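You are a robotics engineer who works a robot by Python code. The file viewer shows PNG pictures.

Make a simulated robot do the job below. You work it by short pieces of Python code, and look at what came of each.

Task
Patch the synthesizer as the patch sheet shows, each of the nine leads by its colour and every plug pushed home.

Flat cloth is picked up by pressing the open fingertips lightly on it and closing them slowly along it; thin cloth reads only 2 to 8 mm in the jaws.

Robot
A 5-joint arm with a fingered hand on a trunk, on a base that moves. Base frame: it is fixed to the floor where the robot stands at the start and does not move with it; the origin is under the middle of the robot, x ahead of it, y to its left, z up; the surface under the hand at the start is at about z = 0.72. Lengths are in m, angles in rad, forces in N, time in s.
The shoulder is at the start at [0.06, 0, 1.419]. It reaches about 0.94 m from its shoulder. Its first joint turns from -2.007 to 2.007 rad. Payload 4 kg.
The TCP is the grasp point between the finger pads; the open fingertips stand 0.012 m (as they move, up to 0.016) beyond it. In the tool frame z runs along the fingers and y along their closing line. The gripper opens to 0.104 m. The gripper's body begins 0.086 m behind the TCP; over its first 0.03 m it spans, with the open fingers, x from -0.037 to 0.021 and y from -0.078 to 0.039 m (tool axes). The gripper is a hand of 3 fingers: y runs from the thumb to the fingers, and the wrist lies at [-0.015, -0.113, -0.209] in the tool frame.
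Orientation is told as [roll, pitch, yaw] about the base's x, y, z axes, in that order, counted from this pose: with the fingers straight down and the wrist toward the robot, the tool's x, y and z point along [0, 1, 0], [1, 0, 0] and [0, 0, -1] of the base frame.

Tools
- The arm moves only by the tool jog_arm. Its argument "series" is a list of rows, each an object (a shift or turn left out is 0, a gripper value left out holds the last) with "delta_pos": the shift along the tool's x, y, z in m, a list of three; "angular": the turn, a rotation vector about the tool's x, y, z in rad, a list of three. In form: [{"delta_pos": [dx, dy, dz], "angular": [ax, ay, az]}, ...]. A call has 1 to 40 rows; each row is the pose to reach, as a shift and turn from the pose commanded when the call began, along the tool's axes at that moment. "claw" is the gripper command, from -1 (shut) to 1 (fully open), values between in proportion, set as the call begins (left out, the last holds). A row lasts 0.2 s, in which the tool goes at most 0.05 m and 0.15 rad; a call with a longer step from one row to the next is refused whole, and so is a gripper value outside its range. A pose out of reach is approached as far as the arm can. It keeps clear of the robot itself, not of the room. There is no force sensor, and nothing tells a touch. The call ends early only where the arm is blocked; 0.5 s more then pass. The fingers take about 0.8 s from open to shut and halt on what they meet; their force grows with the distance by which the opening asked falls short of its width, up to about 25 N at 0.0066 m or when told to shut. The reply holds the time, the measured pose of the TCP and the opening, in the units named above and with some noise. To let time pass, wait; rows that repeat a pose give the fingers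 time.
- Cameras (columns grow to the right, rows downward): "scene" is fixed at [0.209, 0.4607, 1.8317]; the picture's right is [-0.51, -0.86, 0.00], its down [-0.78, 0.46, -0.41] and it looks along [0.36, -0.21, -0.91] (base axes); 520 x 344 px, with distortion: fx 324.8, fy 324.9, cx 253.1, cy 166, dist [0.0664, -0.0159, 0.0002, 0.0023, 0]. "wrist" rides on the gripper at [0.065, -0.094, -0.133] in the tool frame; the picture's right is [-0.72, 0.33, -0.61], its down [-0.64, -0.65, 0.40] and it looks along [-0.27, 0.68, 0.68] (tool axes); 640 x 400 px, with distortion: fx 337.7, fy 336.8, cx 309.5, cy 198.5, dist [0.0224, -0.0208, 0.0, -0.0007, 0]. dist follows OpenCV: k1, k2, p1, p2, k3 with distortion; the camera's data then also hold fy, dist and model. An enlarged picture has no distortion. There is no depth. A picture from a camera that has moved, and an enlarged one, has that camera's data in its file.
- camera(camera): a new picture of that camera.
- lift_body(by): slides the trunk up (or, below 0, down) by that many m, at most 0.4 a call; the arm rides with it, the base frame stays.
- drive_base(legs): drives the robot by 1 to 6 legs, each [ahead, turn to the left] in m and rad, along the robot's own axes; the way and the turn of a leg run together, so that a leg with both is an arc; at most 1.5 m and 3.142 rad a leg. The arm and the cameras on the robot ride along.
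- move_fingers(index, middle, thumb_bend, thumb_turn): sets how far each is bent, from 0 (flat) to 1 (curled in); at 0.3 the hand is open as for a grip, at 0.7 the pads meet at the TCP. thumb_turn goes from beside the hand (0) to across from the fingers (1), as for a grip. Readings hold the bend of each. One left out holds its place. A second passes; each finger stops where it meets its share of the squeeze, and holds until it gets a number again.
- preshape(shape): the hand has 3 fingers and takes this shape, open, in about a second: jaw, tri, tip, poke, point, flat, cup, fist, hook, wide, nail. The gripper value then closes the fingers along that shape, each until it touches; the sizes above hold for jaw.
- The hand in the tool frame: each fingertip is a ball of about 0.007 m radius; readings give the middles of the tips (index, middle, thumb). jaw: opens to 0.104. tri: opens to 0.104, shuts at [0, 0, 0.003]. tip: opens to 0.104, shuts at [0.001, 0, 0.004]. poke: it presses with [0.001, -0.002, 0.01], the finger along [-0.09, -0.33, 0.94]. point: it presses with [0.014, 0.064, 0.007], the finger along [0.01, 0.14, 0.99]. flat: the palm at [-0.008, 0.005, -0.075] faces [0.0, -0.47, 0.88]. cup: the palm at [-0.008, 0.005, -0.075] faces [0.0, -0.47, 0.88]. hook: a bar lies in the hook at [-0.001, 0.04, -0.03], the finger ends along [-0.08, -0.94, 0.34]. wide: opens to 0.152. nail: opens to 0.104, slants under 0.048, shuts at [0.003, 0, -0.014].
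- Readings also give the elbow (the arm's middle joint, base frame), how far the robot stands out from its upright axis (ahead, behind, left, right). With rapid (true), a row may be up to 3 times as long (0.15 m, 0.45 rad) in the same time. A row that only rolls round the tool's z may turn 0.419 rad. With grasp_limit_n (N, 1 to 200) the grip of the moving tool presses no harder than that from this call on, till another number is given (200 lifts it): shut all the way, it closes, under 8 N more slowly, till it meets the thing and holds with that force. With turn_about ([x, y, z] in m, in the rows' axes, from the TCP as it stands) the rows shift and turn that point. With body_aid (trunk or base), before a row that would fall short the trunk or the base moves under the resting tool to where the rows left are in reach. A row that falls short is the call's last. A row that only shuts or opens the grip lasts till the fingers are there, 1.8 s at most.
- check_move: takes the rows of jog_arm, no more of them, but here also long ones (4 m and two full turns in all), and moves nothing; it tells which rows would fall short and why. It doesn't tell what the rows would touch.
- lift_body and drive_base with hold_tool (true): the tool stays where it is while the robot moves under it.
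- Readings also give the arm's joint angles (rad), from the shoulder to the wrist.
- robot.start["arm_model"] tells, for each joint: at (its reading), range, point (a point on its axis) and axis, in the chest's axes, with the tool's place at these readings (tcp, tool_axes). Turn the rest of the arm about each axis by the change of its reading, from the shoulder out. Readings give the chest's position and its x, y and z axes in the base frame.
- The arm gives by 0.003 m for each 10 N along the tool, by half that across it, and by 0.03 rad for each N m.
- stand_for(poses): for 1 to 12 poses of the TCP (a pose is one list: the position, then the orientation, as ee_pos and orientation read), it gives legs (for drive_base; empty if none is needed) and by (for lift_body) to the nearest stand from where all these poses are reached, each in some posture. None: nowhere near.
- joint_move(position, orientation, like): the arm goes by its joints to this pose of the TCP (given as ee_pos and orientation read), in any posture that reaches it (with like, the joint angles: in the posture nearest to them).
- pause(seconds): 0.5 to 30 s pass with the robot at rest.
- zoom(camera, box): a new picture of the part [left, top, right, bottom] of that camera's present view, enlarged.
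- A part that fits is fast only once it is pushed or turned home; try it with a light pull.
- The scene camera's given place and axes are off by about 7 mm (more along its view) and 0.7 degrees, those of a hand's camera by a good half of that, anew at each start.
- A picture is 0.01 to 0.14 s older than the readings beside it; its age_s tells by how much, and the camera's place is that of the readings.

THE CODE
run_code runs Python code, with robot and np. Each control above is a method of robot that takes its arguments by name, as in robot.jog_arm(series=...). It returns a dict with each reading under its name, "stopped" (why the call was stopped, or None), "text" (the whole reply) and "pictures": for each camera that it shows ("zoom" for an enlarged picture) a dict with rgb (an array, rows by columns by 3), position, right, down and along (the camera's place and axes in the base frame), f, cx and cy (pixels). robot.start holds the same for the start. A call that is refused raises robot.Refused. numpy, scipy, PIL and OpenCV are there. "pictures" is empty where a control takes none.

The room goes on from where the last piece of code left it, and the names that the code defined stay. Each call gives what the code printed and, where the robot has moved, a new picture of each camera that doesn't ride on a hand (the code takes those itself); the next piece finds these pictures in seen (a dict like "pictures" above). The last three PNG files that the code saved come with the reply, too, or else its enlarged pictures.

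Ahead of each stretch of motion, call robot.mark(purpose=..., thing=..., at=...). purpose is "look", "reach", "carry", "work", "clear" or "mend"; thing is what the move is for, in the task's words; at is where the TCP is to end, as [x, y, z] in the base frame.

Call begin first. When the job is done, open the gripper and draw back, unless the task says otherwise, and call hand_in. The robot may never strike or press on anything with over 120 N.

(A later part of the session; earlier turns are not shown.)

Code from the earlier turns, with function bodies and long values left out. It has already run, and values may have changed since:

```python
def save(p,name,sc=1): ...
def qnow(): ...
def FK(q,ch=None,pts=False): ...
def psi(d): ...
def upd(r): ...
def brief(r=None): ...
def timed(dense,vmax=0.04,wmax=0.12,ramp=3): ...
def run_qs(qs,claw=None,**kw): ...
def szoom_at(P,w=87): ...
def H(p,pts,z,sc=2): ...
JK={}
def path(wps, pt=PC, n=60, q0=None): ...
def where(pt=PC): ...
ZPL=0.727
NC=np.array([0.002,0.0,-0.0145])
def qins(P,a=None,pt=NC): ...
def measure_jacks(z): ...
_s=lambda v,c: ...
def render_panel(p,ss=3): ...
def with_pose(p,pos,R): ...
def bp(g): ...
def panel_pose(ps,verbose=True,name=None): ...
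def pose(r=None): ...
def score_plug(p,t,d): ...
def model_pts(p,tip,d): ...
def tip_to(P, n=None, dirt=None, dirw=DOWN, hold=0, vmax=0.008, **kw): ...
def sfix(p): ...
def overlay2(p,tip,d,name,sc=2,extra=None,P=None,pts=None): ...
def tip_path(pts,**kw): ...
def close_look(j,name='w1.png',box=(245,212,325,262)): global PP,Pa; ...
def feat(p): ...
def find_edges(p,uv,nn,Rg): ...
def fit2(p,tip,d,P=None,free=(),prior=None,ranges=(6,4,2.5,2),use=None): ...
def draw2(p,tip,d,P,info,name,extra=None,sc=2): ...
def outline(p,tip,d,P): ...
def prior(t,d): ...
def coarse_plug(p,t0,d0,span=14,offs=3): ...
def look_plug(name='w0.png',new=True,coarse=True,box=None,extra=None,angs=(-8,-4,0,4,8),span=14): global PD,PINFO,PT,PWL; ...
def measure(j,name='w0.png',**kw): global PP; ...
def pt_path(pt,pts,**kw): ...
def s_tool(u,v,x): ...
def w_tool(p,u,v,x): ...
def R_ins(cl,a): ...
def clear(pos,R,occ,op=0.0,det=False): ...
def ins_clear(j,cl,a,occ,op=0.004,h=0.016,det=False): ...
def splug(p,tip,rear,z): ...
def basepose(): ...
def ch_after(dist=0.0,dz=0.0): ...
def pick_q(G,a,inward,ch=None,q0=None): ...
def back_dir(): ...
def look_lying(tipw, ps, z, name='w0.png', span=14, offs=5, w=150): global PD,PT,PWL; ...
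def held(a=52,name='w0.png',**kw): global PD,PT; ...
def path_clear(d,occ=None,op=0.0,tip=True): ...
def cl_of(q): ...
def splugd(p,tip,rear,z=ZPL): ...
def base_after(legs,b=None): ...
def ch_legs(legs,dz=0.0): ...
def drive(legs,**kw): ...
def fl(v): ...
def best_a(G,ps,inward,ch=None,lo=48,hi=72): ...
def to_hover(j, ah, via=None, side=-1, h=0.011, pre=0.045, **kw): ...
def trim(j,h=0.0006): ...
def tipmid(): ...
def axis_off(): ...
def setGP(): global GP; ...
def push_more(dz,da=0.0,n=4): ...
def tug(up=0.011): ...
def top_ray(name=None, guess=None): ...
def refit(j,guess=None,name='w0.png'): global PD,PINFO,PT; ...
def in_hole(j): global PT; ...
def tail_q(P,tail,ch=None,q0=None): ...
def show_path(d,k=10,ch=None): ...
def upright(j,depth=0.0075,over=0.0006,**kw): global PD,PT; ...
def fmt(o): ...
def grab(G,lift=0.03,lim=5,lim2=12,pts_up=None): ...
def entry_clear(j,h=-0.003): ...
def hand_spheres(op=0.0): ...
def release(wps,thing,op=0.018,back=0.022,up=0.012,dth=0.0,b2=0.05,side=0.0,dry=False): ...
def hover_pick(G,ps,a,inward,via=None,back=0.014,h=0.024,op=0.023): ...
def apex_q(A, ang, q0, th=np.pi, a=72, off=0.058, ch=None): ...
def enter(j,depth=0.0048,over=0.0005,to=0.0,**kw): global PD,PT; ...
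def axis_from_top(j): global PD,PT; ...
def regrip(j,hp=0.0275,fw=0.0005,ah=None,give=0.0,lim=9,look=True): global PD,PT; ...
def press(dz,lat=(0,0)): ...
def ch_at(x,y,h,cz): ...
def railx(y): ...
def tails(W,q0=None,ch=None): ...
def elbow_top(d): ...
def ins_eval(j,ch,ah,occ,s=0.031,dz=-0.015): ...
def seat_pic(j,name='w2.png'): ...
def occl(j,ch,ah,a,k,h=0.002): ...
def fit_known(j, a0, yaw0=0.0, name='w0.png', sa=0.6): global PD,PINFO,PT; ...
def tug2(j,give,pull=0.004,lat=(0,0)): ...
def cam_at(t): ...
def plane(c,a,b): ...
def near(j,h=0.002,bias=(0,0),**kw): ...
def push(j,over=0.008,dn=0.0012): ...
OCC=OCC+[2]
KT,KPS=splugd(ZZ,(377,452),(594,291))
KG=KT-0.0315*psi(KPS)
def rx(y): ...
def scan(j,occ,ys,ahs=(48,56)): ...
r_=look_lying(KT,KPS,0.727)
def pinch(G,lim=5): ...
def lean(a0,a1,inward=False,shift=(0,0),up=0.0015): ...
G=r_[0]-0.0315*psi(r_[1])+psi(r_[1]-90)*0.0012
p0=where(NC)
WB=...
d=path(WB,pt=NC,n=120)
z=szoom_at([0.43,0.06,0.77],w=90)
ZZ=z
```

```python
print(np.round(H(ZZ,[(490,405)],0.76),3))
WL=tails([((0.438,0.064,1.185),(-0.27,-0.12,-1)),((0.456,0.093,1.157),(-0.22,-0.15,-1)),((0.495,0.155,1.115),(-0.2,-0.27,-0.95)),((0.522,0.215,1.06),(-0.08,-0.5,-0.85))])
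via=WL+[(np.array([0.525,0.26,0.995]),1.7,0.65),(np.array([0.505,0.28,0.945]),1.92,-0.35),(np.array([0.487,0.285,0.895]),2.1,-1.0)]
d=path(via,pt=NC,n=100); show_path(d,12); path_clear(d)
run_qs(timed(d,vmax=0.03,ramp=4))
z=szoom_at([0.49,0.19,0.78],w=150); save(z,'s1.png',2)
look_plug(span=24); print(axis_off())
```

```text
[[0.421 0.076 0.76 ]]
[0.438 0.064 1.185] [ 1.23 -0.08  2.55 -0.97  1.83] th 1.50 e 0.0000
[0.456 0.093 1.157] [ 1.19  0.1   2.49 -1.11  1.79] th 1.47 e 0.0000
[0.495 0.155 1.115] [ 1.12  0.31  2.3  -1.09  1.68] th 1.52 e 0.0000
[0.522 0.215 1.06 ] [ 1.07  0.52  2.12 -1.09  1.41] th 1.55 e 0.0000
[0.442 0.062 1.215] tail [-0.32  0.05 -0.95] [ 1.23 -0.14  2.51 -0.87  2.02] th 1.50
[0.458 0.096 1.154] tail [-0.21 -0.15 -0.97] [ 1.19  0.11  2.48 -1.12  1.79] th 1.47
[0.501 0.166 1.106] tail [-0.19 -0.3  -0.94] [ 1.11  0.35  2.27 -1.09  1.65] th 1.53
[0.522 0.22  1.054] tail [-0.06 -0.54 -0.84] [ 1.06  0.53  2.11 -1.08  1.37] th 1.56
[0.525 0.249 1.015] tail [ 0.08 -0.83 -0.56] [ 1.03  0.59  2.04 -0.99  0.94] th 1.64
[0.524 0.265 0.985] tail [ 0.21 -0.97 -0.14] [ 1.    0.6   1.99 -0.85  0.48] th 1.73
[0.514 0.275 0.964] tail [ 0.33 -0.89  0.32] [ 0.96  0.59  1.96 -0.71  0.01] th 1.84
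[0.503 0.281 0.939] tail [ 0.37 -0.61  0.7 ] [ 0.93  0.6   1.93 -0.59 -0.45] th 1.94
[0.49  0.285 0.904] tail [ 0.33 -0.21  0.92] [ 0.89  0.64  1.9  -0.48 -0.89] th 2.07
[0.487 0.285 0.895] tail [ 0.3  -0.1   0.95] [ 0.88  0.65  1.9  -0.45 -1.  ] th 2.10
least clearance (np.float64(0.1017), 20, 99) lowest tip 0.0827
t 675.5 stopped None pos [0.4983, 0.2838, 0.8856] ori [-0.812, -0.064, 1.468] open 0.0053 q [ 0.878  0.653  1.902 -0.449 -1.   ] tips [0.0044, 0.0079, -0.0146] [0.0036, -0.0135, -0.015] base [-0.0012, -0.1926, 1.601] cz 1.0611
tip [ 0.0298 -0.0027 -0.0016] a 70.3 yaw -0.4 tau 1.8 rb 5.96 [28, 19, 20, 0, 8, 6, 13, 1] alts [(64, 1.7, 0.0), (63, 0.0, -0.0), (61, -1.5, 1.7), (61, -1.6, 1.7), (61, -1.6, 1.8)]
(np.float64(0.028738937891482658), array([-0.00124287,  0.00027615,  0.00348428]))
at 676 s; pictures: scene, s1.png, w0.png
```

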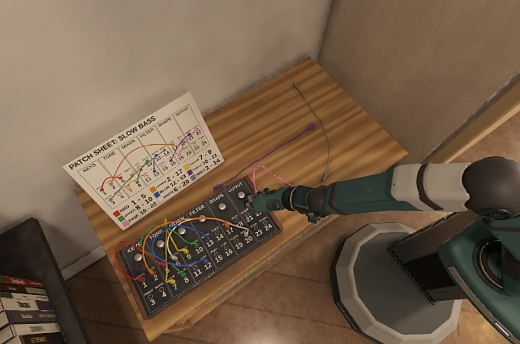

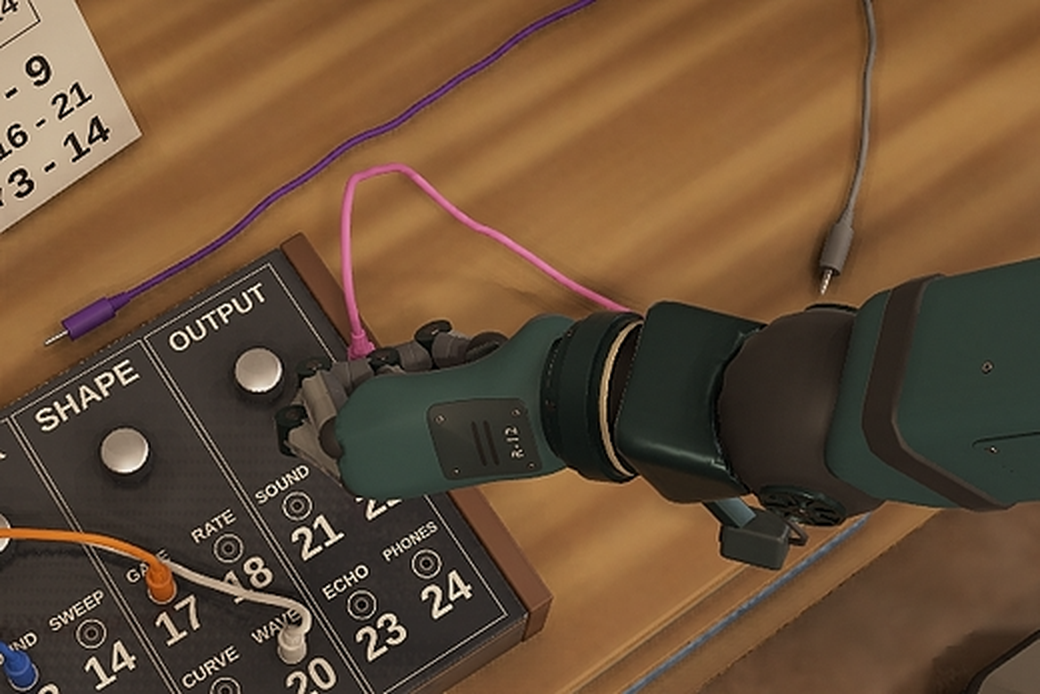

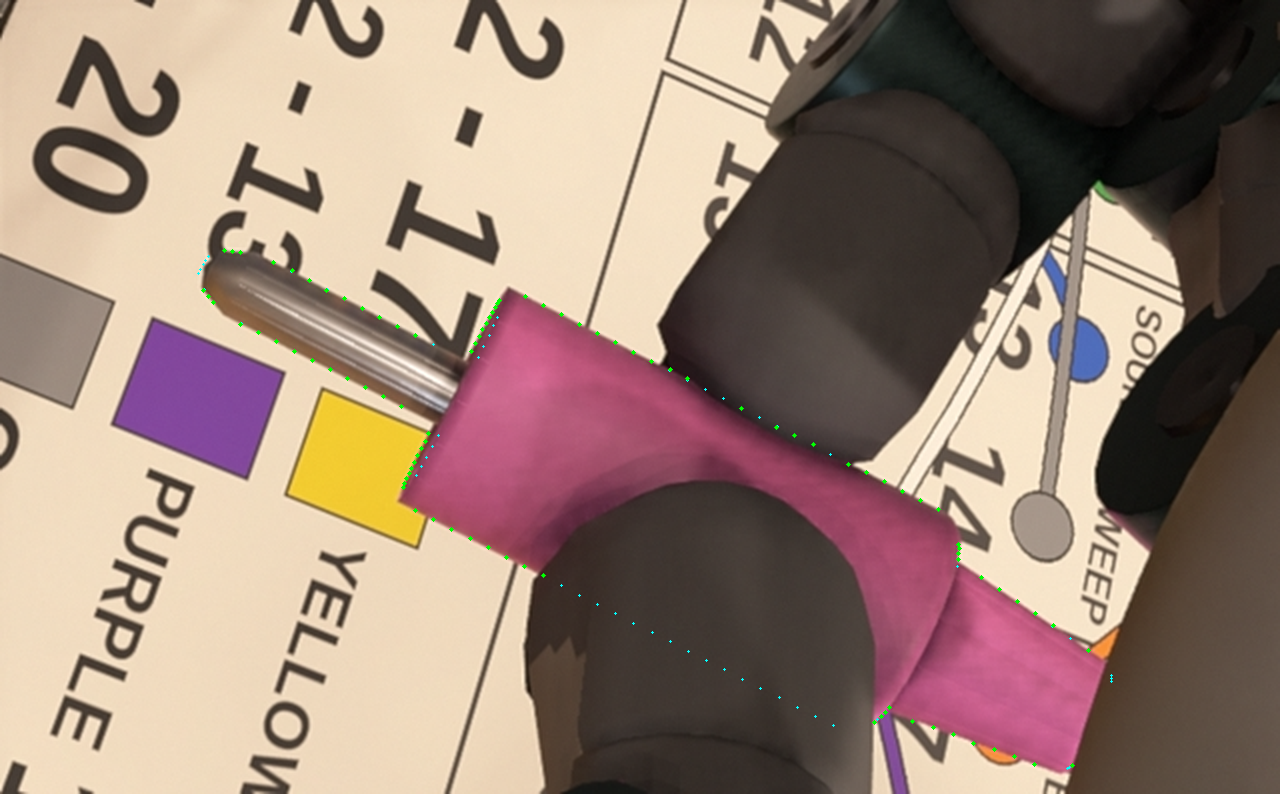

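```python
e=to_hover(22,57,side=-0.3)
print(axis_off()); entry_clear(22)
z=szoom_at([0.49,0.19,0.78],w=150); save(z,'s1.png',2)
```

```text
least clearance (np.float64(0.0327), 'panel', 59) lowest tip 0.0110
cl 90.9
t 677.2 stopped None pos [0.4958, 0.2905, 0.819] ori [-1.002, -0.001, 1.588] open 0.0054 q [ 0.859  0.85   1.892 -0.726 -1.203] tips [0.0044, 0.0079, -0.0146] [0.0036, -0.0135, -0.015] base [-0.0012, -0.1926, 1.601] cz 1.0611
panel: n 251 in 251 med 0.12 dx [ 2.8  1.6  2.8 -0.5  0.3 -1.2] sd [0.03 0.05 0.03 0.26 0.27 0.36]
tip [ 0.03   -0.0028 -0.002 ] a 71.0 yaw -0.1 tau 2.3 rb 5.95 [26, 20, 19, 9, 9, 6, 14, 1] alts [(68, 2.2, 0.0), (67, 2.1, 0.0), (67, 2.2, 0.0), (58, -2.3, 2.0), (57, -2.2, 2.0)]
tip - jack [ 0.1   0.87 14.06] axis [-0.237 -0.006 -0.972] tilt 13.7
(np.float64(0.028789858804214623), array([-0.00119885,  0.00010168,  0.00348651]))
at entry {'panel': 18.7}
seated {'panel': 5.5}
at 677 s; pictures: scene, w0.png, s1.png
```

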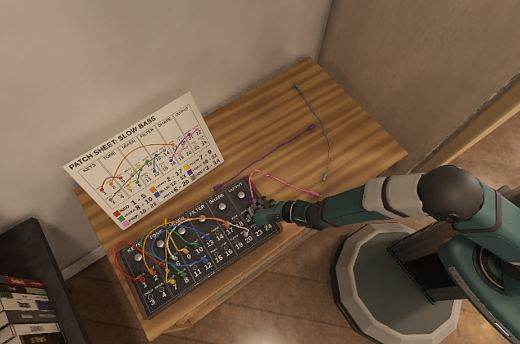

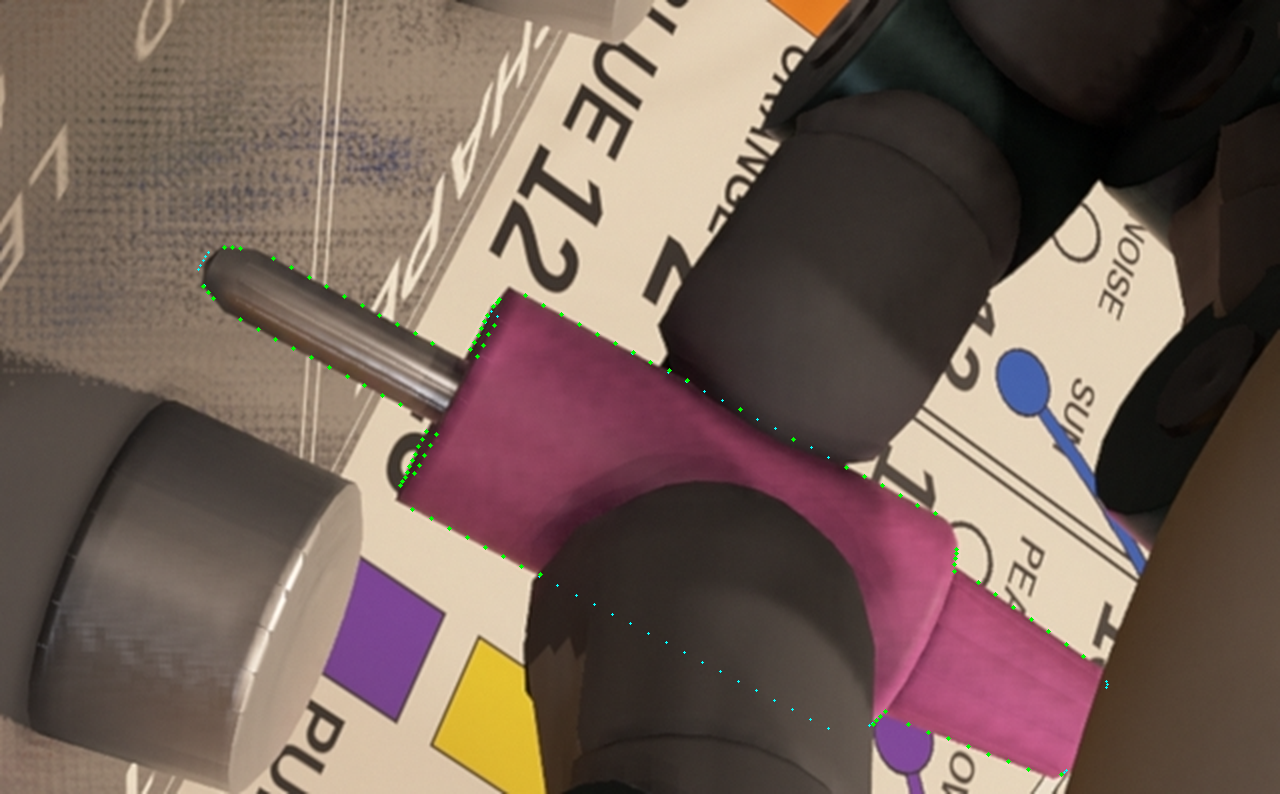

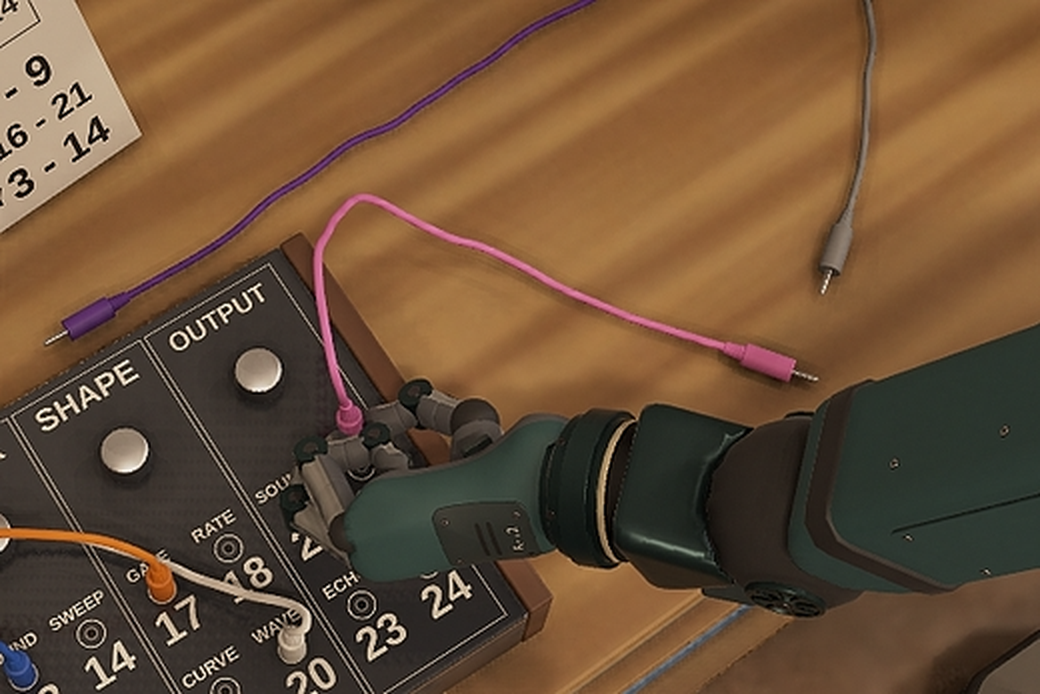

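```python
e=near(22)
```

```text
t 678.3 stopped None pos [0.4957, 0.2888, 0.8059] ori [-1.002, -0.001, 1.588] open 0.0054 q [ 0.86   0.881  1.883 -0.749 -1.203] tips [0.0044, 0.0079, -0.0146] [0.0036, -0.0135, -0.015] base [-0.0012, -0.1926, 1.601] cz 1.0611
panel: n 139 in 139 med 0.12 dx [ 1.8  2.4  0.7 -0.4 -0.9 -2.2] sd [0.06 0.09 0.03 0.43 0.39 0.6 ]
tip [ 0.0301 -0.0029 -0.0021] a 71.0 yaw -0.1 tau 2.2 rb 5.97 [24, 20, 20, 10, 7, 6, 14, 2] alts [(70, 2.5, 0.0), (69, 2.3, 0.0), (60, -2.4, 1.8), (60, -2.5, 1.6), (60, -2.4, 1.8)]
tip - jack [-0.43 -1.28  1.12] axis [-0.237 -0.006 -0.971] tilt 13.7
(np.float64(0.028798587816371117), array([-1.15392289e-03, -2.05845259e-05,  3.35865520e-03]))
at 678 s; pictures: scene, w0.png
```

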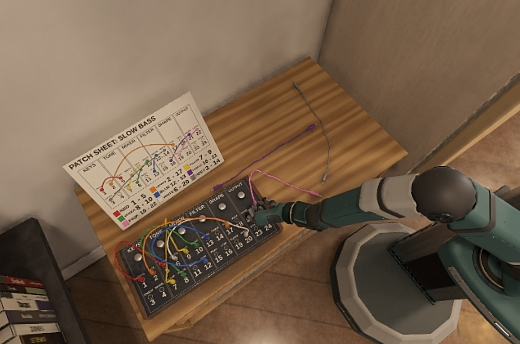

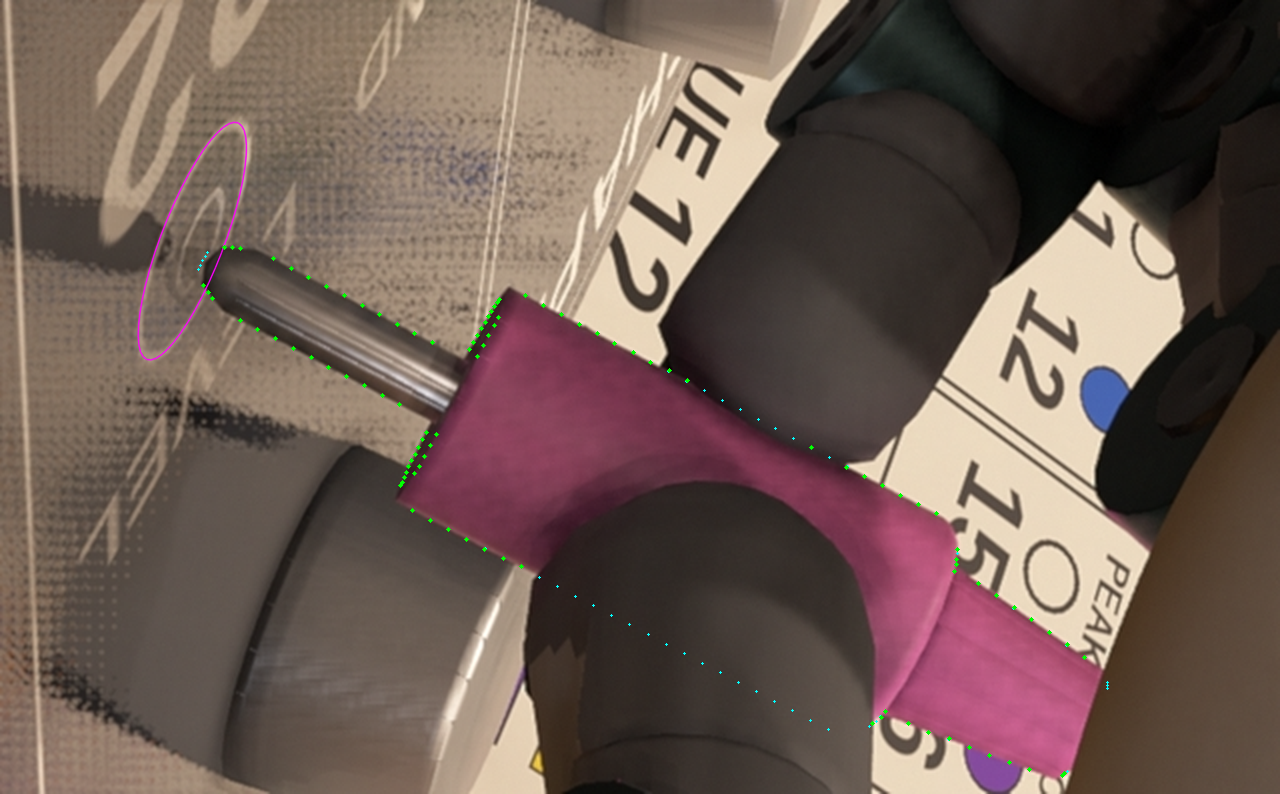

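```python
robot.mark(purpose='work',thing="pink plug into jack 22",at=fl(pose()[0]+[-0.007,0.001,-0.016]))
e=enter(22,depth=0.0055)
```

```text
t 679.8 stopped None pos [0.4874, 0.2891, 0.8008] ori [-0.999, -0.002, 1.595] open 0.0057 q [ 0.852  0.888  1.895 -0.766 -1.197] tips [0.0044, 0.0079, -0.0146] [0.0036, -0.0135, -0.015] base [-0.0012, -0.1926, 1.601] cz 1.0611
panel: n 104 in 104 med 0.10 dx [ 2.5  1.2  1.4 -1.  -0.7 -0.7] sd [0.09 0.12 0.04 0.55 0.49 0.86]
tip [ 0.0258 -0.004   0.0034] a 58.1 yaw -2.0 tau -6.9 rb 5.93 [22, 20, 20, 0, 5, 1, 12, 0] alts [(57, -6.5, -0.7), (57, -6.7, -0.8), (57, -6.7, -0.8), (48, -3.5, -4.0), (40, -12.8, 4.3)]
tip - jack [-0.91 -0.6  -3.31] axis [-0.016 -0.031 -0.999] tilt 2.0
pinch-jack [-1.   0.5 24. ] (np.float64(0.028142780507969988), array([-0.002102  , -0.00026954,  0.00336393]))
at 680 s; pictures: scene, w0.png
```

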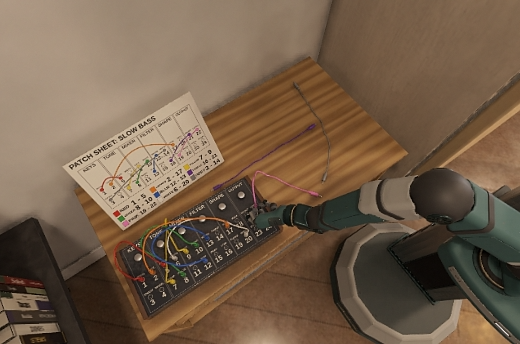

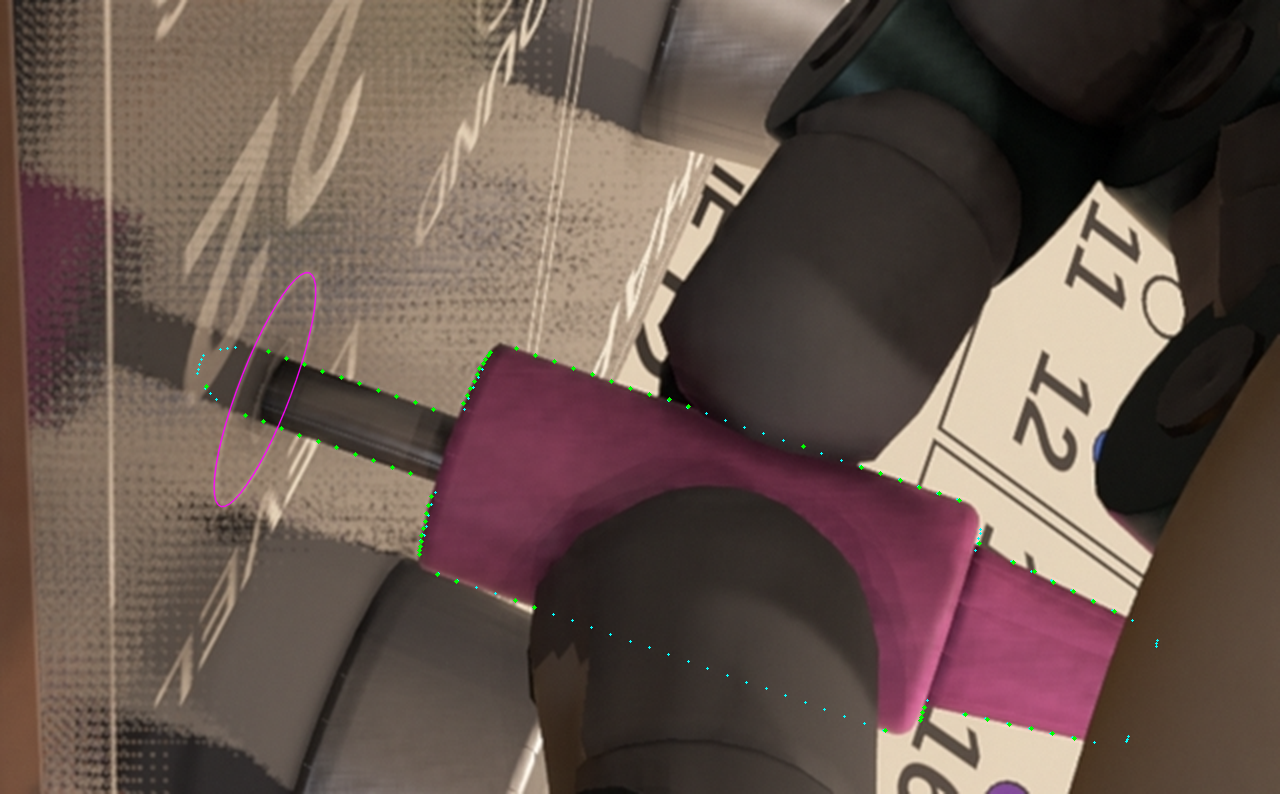

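```python
axis_from_top(22)
regrip(22,hp=0.028,ah=54)
```

```text
top shift mm [0.37 0.36] score 5.9
axis [-0.004 -0.026 -1.   ] tilt 1.5 (np.float64(0.02835795214161059), array([-0.00243797,  0.00011653,  0.00381929]))
shift [ 3.7 -0.5  2.8]
t 681.5 stopped None pos [0.4921, 0.291, 0.8021] ori [-0.946, 0.002, 1.574] open 0.0166 q [ 0.859  0.873  1.878 -0.691 -1.162] tips [0.0032, 0.0171, -0.0143] [0.0025, -0.0164, -0.0152] base [-0.0012, -0.1926, 1.601] cz 1.0611
t 682.8 stopped None pos [0.4921, 0.2909, 0.8021] ori [-0.946, 0.002, 1.574] open 0.0065 q [ 0.859  0.873  1.878 -0.691 -1.162] tips [0.0027, 0.0088, -0.0124] [0.0027, -0.0135, -0.0158] base [-0.0012, -0.1926, 1.601] cz 1.0611
panel: n 154 in 154 med 0.12 dx [ 1.7  0.9  1.  -1.9 -0.4 -2.1] sd [0.06 0.08 0.03 0.41 0.38 0.61]
tip [ 0.028  -0.0023  0.0032] a 62.2 yaw -0.2 tau -5.2 rb 5.99 [28, 18, 20, 0, 9, 5, 14, 2] alts [(68, -5.3, -0.0), (68, -5.3, -0.0), (68, -5.3, -0.0)]
tip - jack [-0.22 -0.07 -3.18] axis [-0.14  -0.004 -0.99 ] tilt 8.0
(np.float64(0.030498923620811327), array([-0.00164489,  0.00016041,  0.00312063]))
at 683 s; pictures: scene, s0.png, w0.png
```

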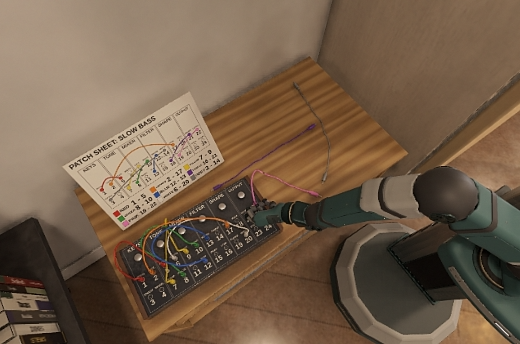

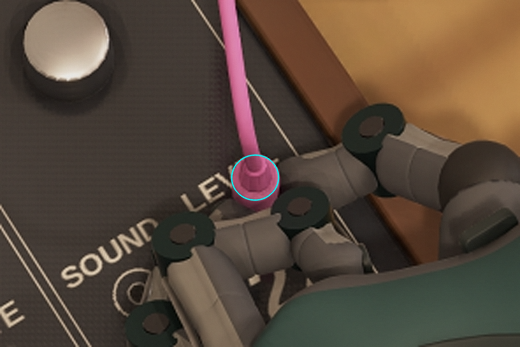

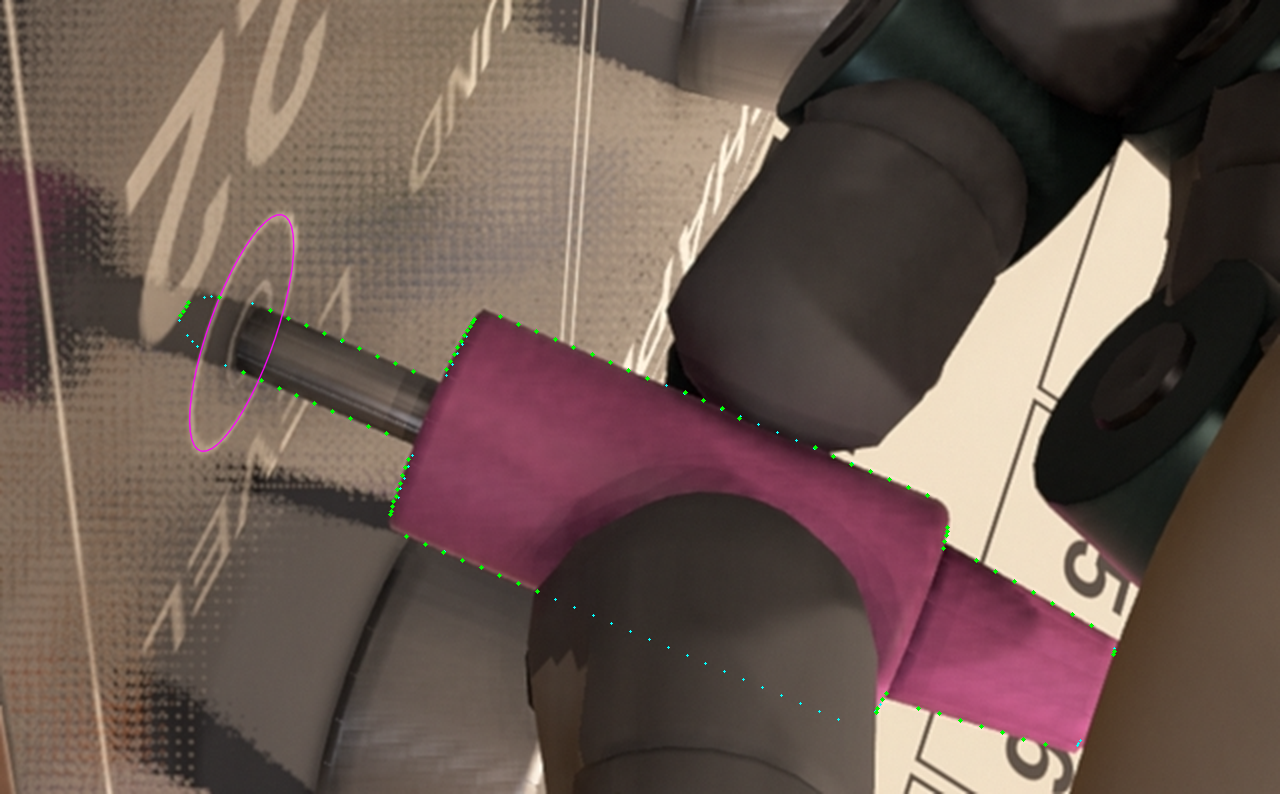

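```python
push(22,over=0.011,dn=0.0015)
```

```text
fit off by [-0.1 -0.1] (np.float64(0.030490367277048066), array([-0.00167208,  0.00022697,  0.0031726 ]))
t 684.4 stopped None pos [0.4889, 0.2882, 0.7863] ori [-0.946, 0.0, 1.574] open 0.0054 q [ 0.857  0.915  1.864 -0.723 -1.161] tips [0.0027, 0.0088, -0.0124] [0.0024, -0.0116, -0.016] base [-0.0012, -0.1926, 1.601] cz 1.0607
pinch height 11.2 give 5.7
at 684 s; pictures: scene, w2.png
```

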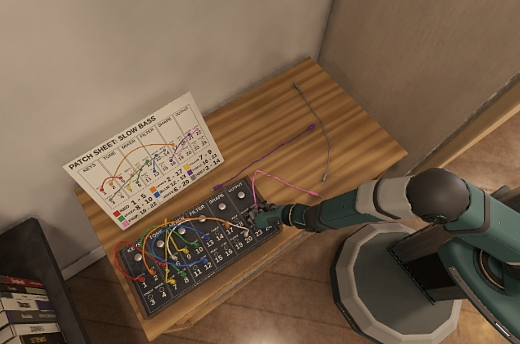

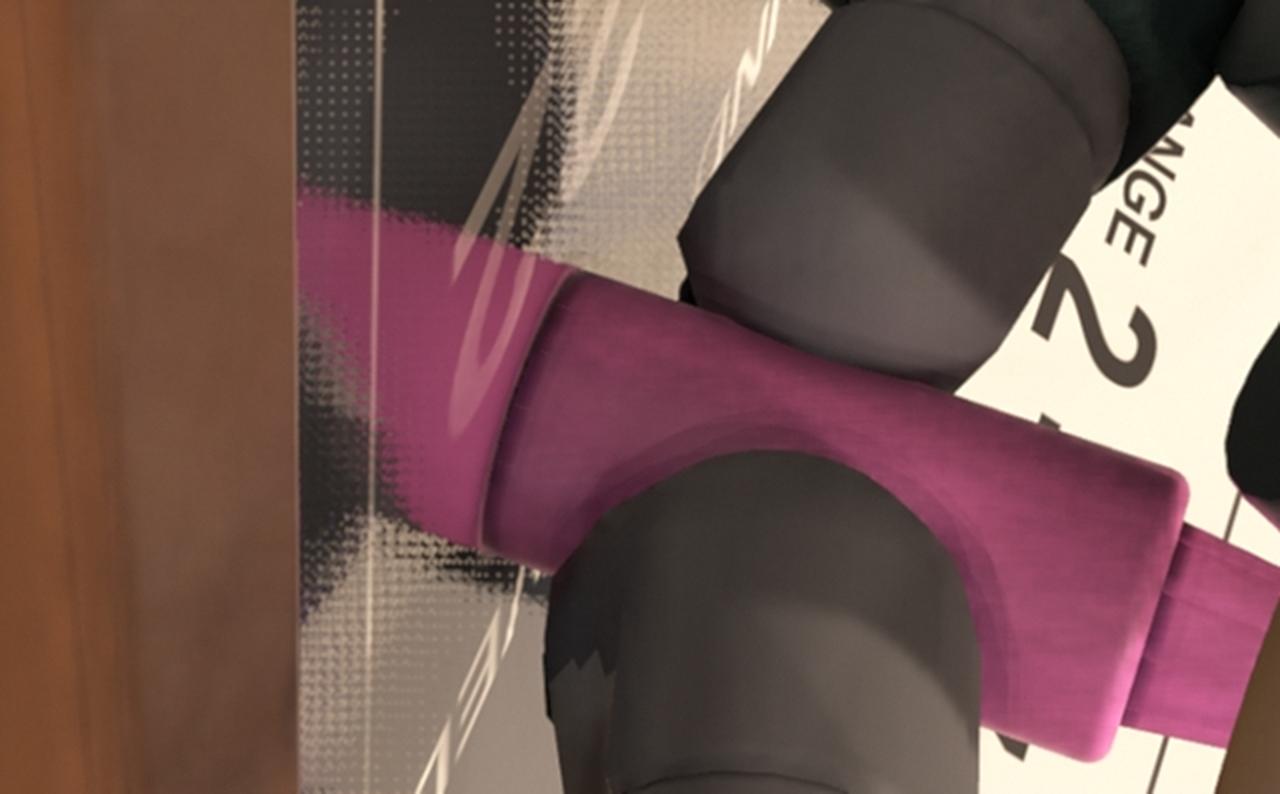

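```python
tug2(22,0.0057)
OCC=OCC+[22]
z=szoom_at([0.43,0.07,ZPL],w=60); save(z,'s1.png',2); ZZ=z
```

```text
t 685.7 stopped None pos [0.488, 0.287, 0.7888] ori [-0.941, 0.004, 1.574] open 0.0052 q [ 0.857  0.897  1.876 -0.712 -1.162] tips [0.004, 0.0106, -0.0122] [0.0042, -0.012, -0.0148] base [-0.0012, -0.1926, 1.601] cz 1.0609
rose 2.6 mm
at 686 s; pictures: scene, w2.png, s1.png
```

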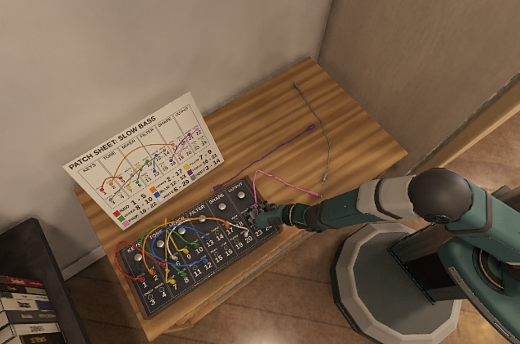

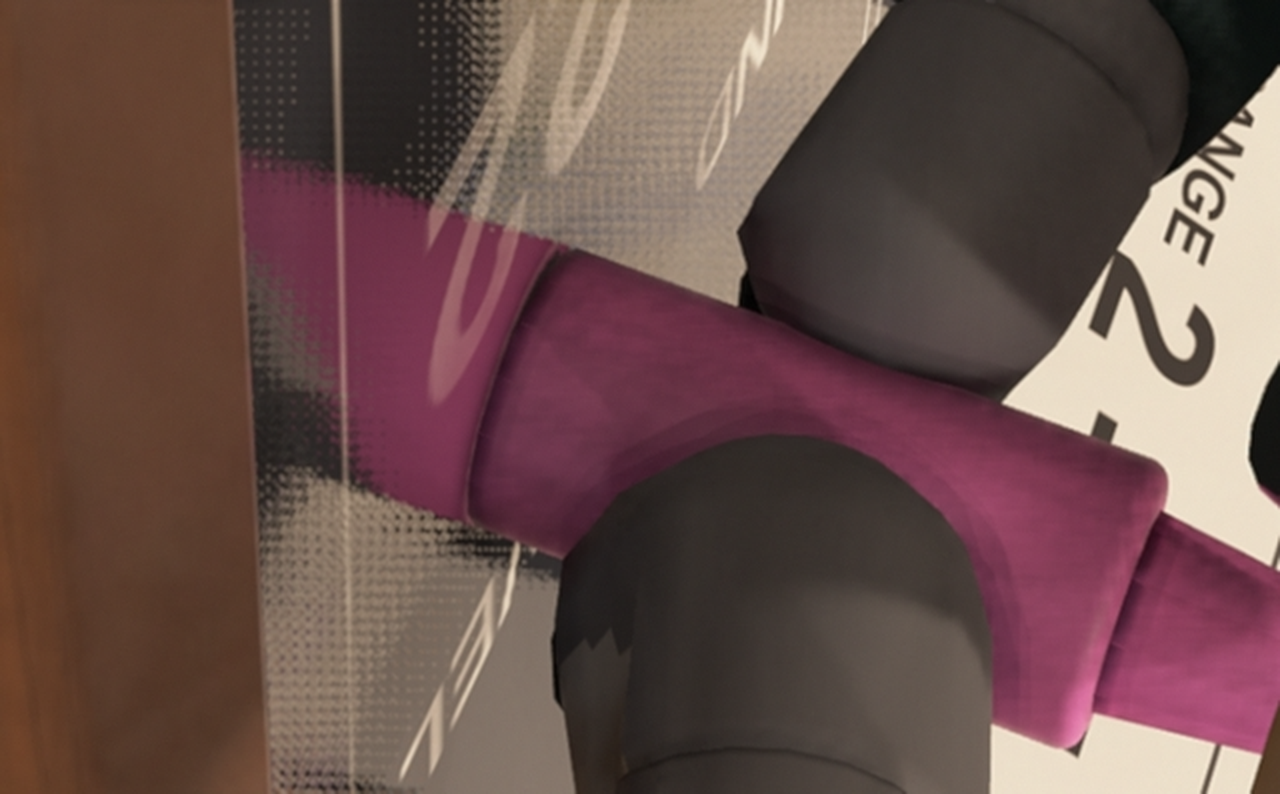

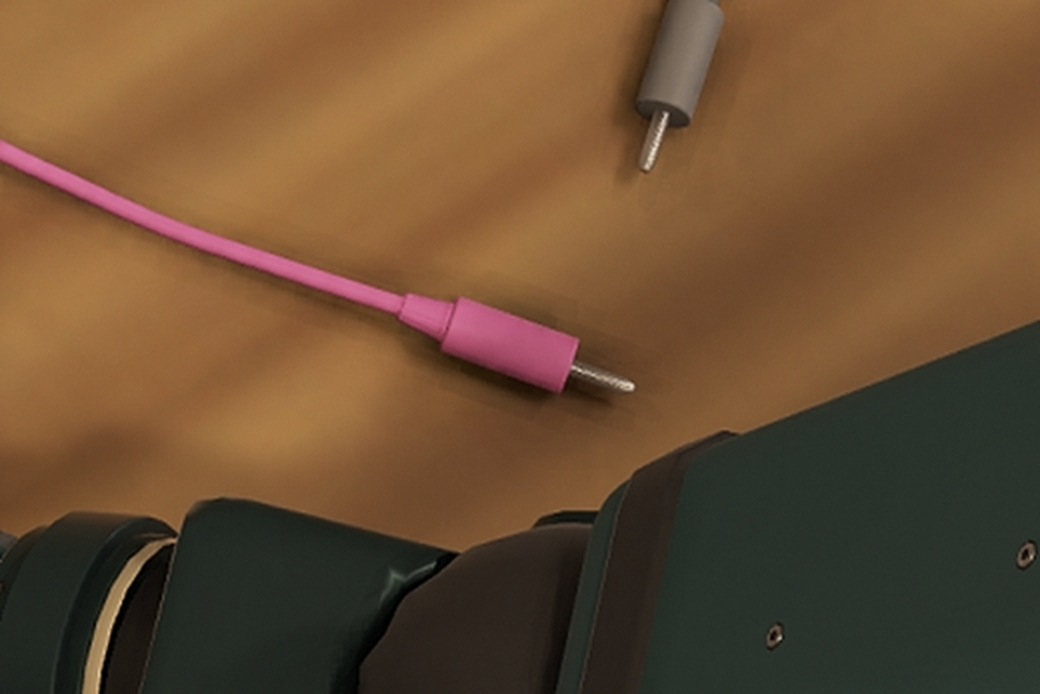

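```python
T2,PS2=splugd(ZZ,(635,387),(402,307)); G2=T2-0.0315*psi(PS2); G2[2]=0.727; print(G2)
GYT,GYPS=splugd(ZZ,(645,172),(696,5))
for y in (0.10,0.13,0.16,0.18):
  for hd in (1.61,):
    ch=ch_at(rx(y),y,hd,1.06)
    for a in (54,58):
        q,e,p_=pick_q(G2,a,True,ch); p,R=FK(q,ch); S=hand_spheres(0.019); C=p+S[:,:3]@R.T
        gg=np.array([GYT-s*psi(GYPS) for s in np.linspace(0,0.05,11)]); dd=(np.linalg.norm(C[:,None]-gg[None],axis=2)-S[:,3:4]-np.where(np.arange(11)<3,0.002,0.006)).min()
        print(y,a,np.round(q,2),'e %.3f psi %.1f'%(e,p_),'grey room %.1f'%(dd*1e3))
```

```text
tip [0.4122 0.0557 0.727 ] psi -141.5 len 0.0497
[0.43683357 0.07530347 0.727     ]
tip [0.4495 0.0261 0.727 ] psi 128.6 len 0.0403
0.1 54 [ 1.73  1.38  0.92  1.7  -2.26] e 0.000 psi -134.3 grey room 22.3
0.1 58 [ 1.73  1.33  1.    1.63 -2.34] e 0.000 psi -131.5 grey room 23.6
0.13 54 [ 1.79  1.41  0.86  1.73 -2.26] e 0.000 psi -138.0 grey room 19.9
0.13 58 [ 1.79  1.36  0.95  1.66 -2.34] e 0.000 psi -135.2 grey room 21.3
0.16 54 [ 1.85  1.45  0.78  1.78 -2.26] e 0.000 psi -141.5 grey room 17.6
0.16 58 [ 1.86  1.39  0.87  1.7  -2.34] e 0.000 psi -138.7 grey room 19.0
0.18 54 [ 1.89  1.49  0.7   1.82 -2.26] e 0.000 psi -143.8 grey room 16.1
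0.18 58 [ 1.9   1.42  0.81  1.74 -2.34] e 0.000 psi -141.0 grey room 17.6
at 686 s; pictures: none, as the robot has not moved
```

```python
wps=[(np.array([0.42,0.23,0.91]),2.7,-1.15),(np.array([0.42,0.105,0.90]),np.pi,-1.25)]
release(wps,"pink plug in jack 22")
robot.mark(purpose='reach',thing="pink lead's free plug",at=fl(G2))
print(base_after([[0.35,0.012]]))
drive([[0.35,0.012]],hold_tool=True)
z=szoom_at([0.43,0.07,ZPL],w=60); save(z,'s1.png',2); ZZ=z
for a in (52,54,56):
    q,e,p_=pick_q(G2,a,True); print(a,np.round(q,2),'e %.3f psi %.1f'%(e,p_))
hover_pick(G2,PS2,54,True,via=[(np.array([0.445,0.095,0.85]),3.5,-2.15)],back=0.012,op=0.019)
r_=look_lying(T2,PS2,0.727)
```

```text
least room {22: 2.4, 'panel': 6.4}
t 689.6 stopped None pos [0.4237, 0.0981, 0.89] ori [-0.001, 0.649, 1.806] open 0.018 q [ 1.051  0.569  1.709  0.86  -1.251] tips [0.0018, 0.016, -0.0135] [0.0035, -0.0174, -0.0149] base [-0.0012, -0.1926, 1.601] cz 1.0609
[-0.01386844  0.15716855  1.613     ]
t 697.3 stopped None pos [0.4228, 0.1013, 0.89] ori [-0.003, 0.646, 1.814] open 0.018 q [ 1.799  0.442  1.925  0.773 -1.99 ] tips [0.0018, 0.016, -0.0135] [0.0035, -0.0174, -0.0149] base [-0.0147, 0.1593, 1.623] cz 1.0599
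52 [ 1.86  1.49  0.72  1.82 -2.23] e 0.000 psi -142.9
54 [ 1.86  1.46  0.77  1.78 -2.26] e 0.000 psi -141.6
56 [ 1.86  1.43  0.82  1.74 -2.3 ] e 0.000 psi -140.3
least clearance (np.float64(0.1014), 'panel', 58) lowest tip -0.0299
hand psi -140.5
t 700.2 stopped None pos [0.4426, 0.0802, 0.7346] ori [0.63, 0.001, 2.261] open 0.018 q [ 1.84   1.436  0.752  1.822 -2.258] tips [0.0018, 0.016, -0.0135] [0.0035, -0.0174, -0.0149] base [-0.0147, 0.1592, 1.623] cz 1.0599
tip [0.0265 0.0004 0.0256] a 55.4 yaw 1.1 tau -14.2 rb 5.95 [40, 8, 20, 0, 0, 0, 3, 3] alts [(65, -14.0, -0.2), (60, -20.3, 1.0), (60, -19.9, 2.0), (59, -19.8, 2.0), (59, -19.8, 2.0)]
free fit: centre [0.4354 0.074  0.7288] psi -141.5 pitch 1.5 | on plane [0.4343 0.0747 0.727 ] psi -142.4
at 700 s; pictures: scene, s1.png, w0.png
```

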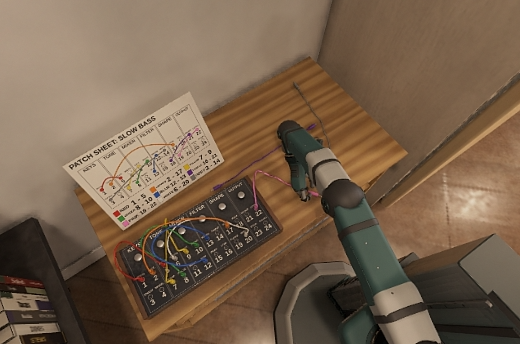

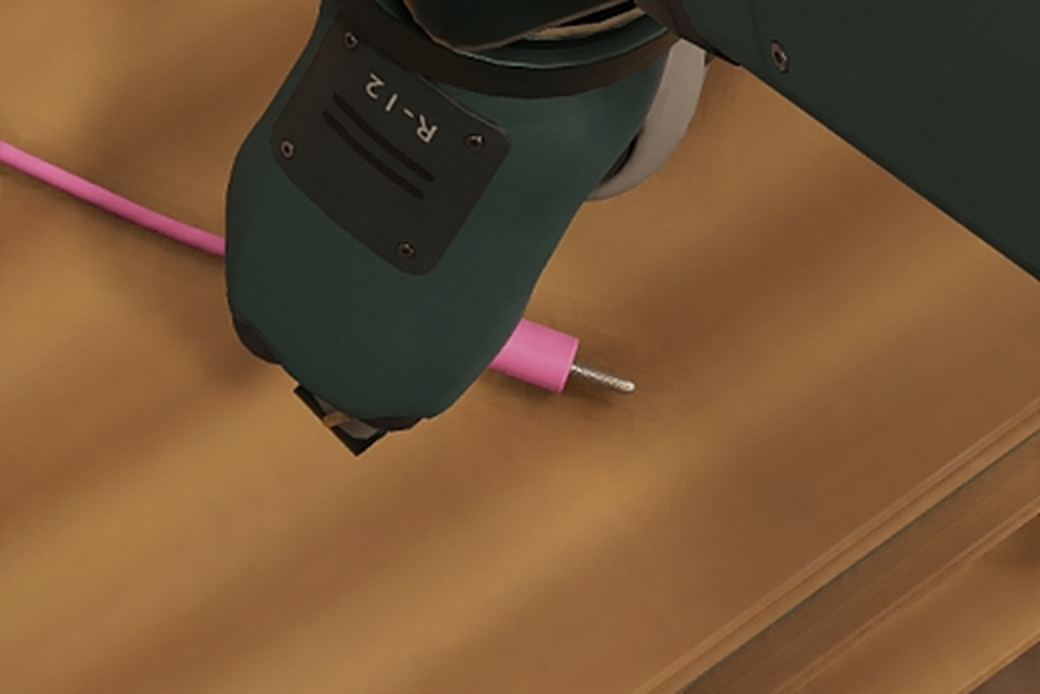

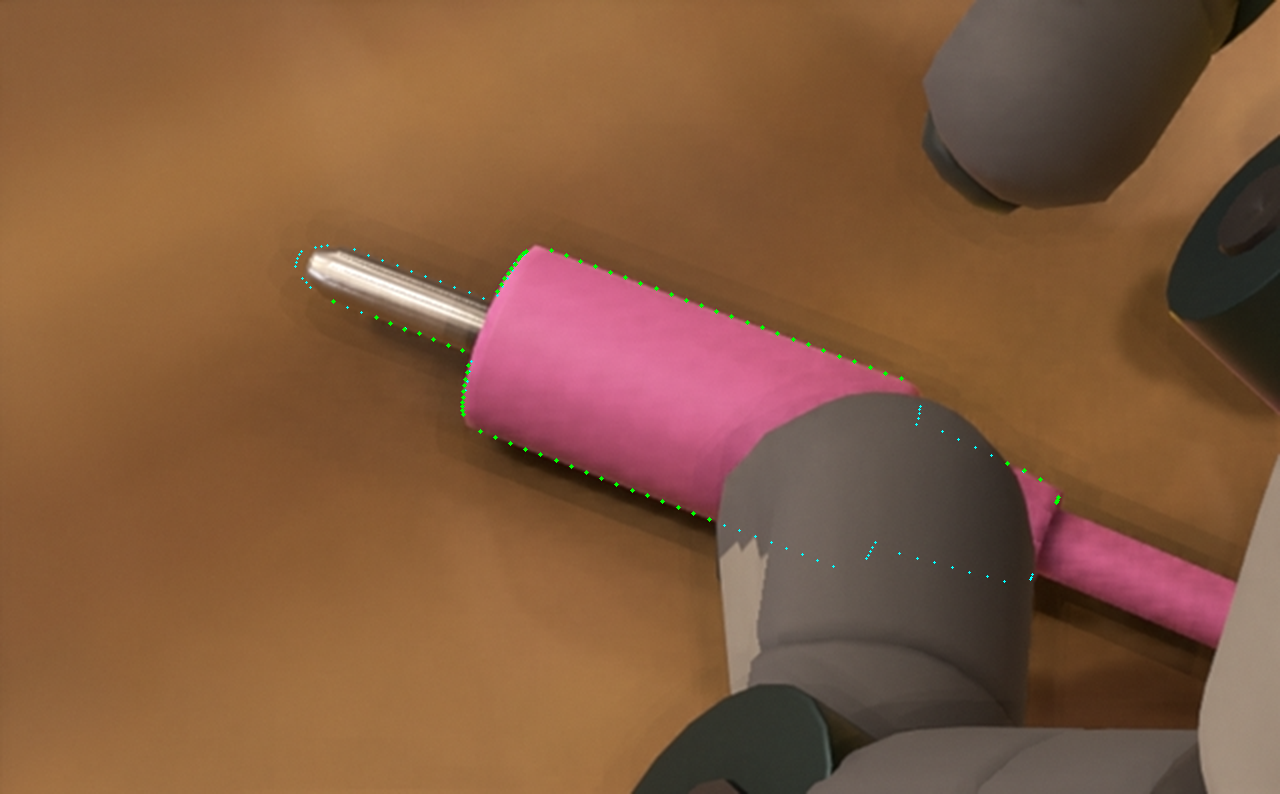

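```python
G=r_[0]-0.032*psi(r_[1])+psi(r_[1]-90)*0.0012; G[2]=0.7268; print(G)
grab(G,lift=0.03)
held(a=55); print(axis_off())
```

```text
[0.43754648 0.07866617 0.7268    ]
t 701.5 stopped None pos [0.4283, 0.0734, 0.7165] ori [0.629, -0.004, 2.242] open 0.018 q [ 1.859  1.44   0.805  1.766 -2.262] tips [0.0029, 0.0166, -0.0132] [0.0035, -0.0174, -0.0149] base [-0.0147, 0.1592, 1.623] cz 1.0599
down at [0.4337 0.0777 0.7294]
t 702.4 stopped None pos [0.4285, 0.0735, 0.7164] ori [0.629, -0.002, 2.242] open 0.0102 q [ 1.859  1.44   0.805  1.766 -2.262] tips [0.0033, 0.0094, -0.0142] [0.0028, -0.0137, -0.016] base [-0.0147, 0.1592, 1.623] cz 1.0599
t 704.3 stopped None pos [0.43, 0.0747, 0.7485] ori [0.629, -0.002, 2.243] open 0.0058 q [ 1.857  1.358  0.873  1.778 -2.26 ] tips [0.0041, 0.0087, -0.0134] [0.0028, -0.013, -0.0143] base [-0.0147, 0.1592, 1.623] cz 1.0599
tip [ 0.0265 -0.0031  0.0018] a 57.6 yaw -1.2 tau -7.3 rb 5.90 [25, 20, 20, 0, 10, 2, 12, 0] alts [(62, -8.1, -0.1), (56, -11.4, 2.5), (56, -11.4, 2.5), (56, -11.3, 2.5), (56, -11.4, 2.5)]
pinch to tip 29.4 mm, axis off the pinch [-0.4 -0.5  0.5]
(np.float64(0.02782114103976489), array([-0.00047458, -0.00034604,  0.00073446]))
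at 704 s; pictures: scene, w0.png
```

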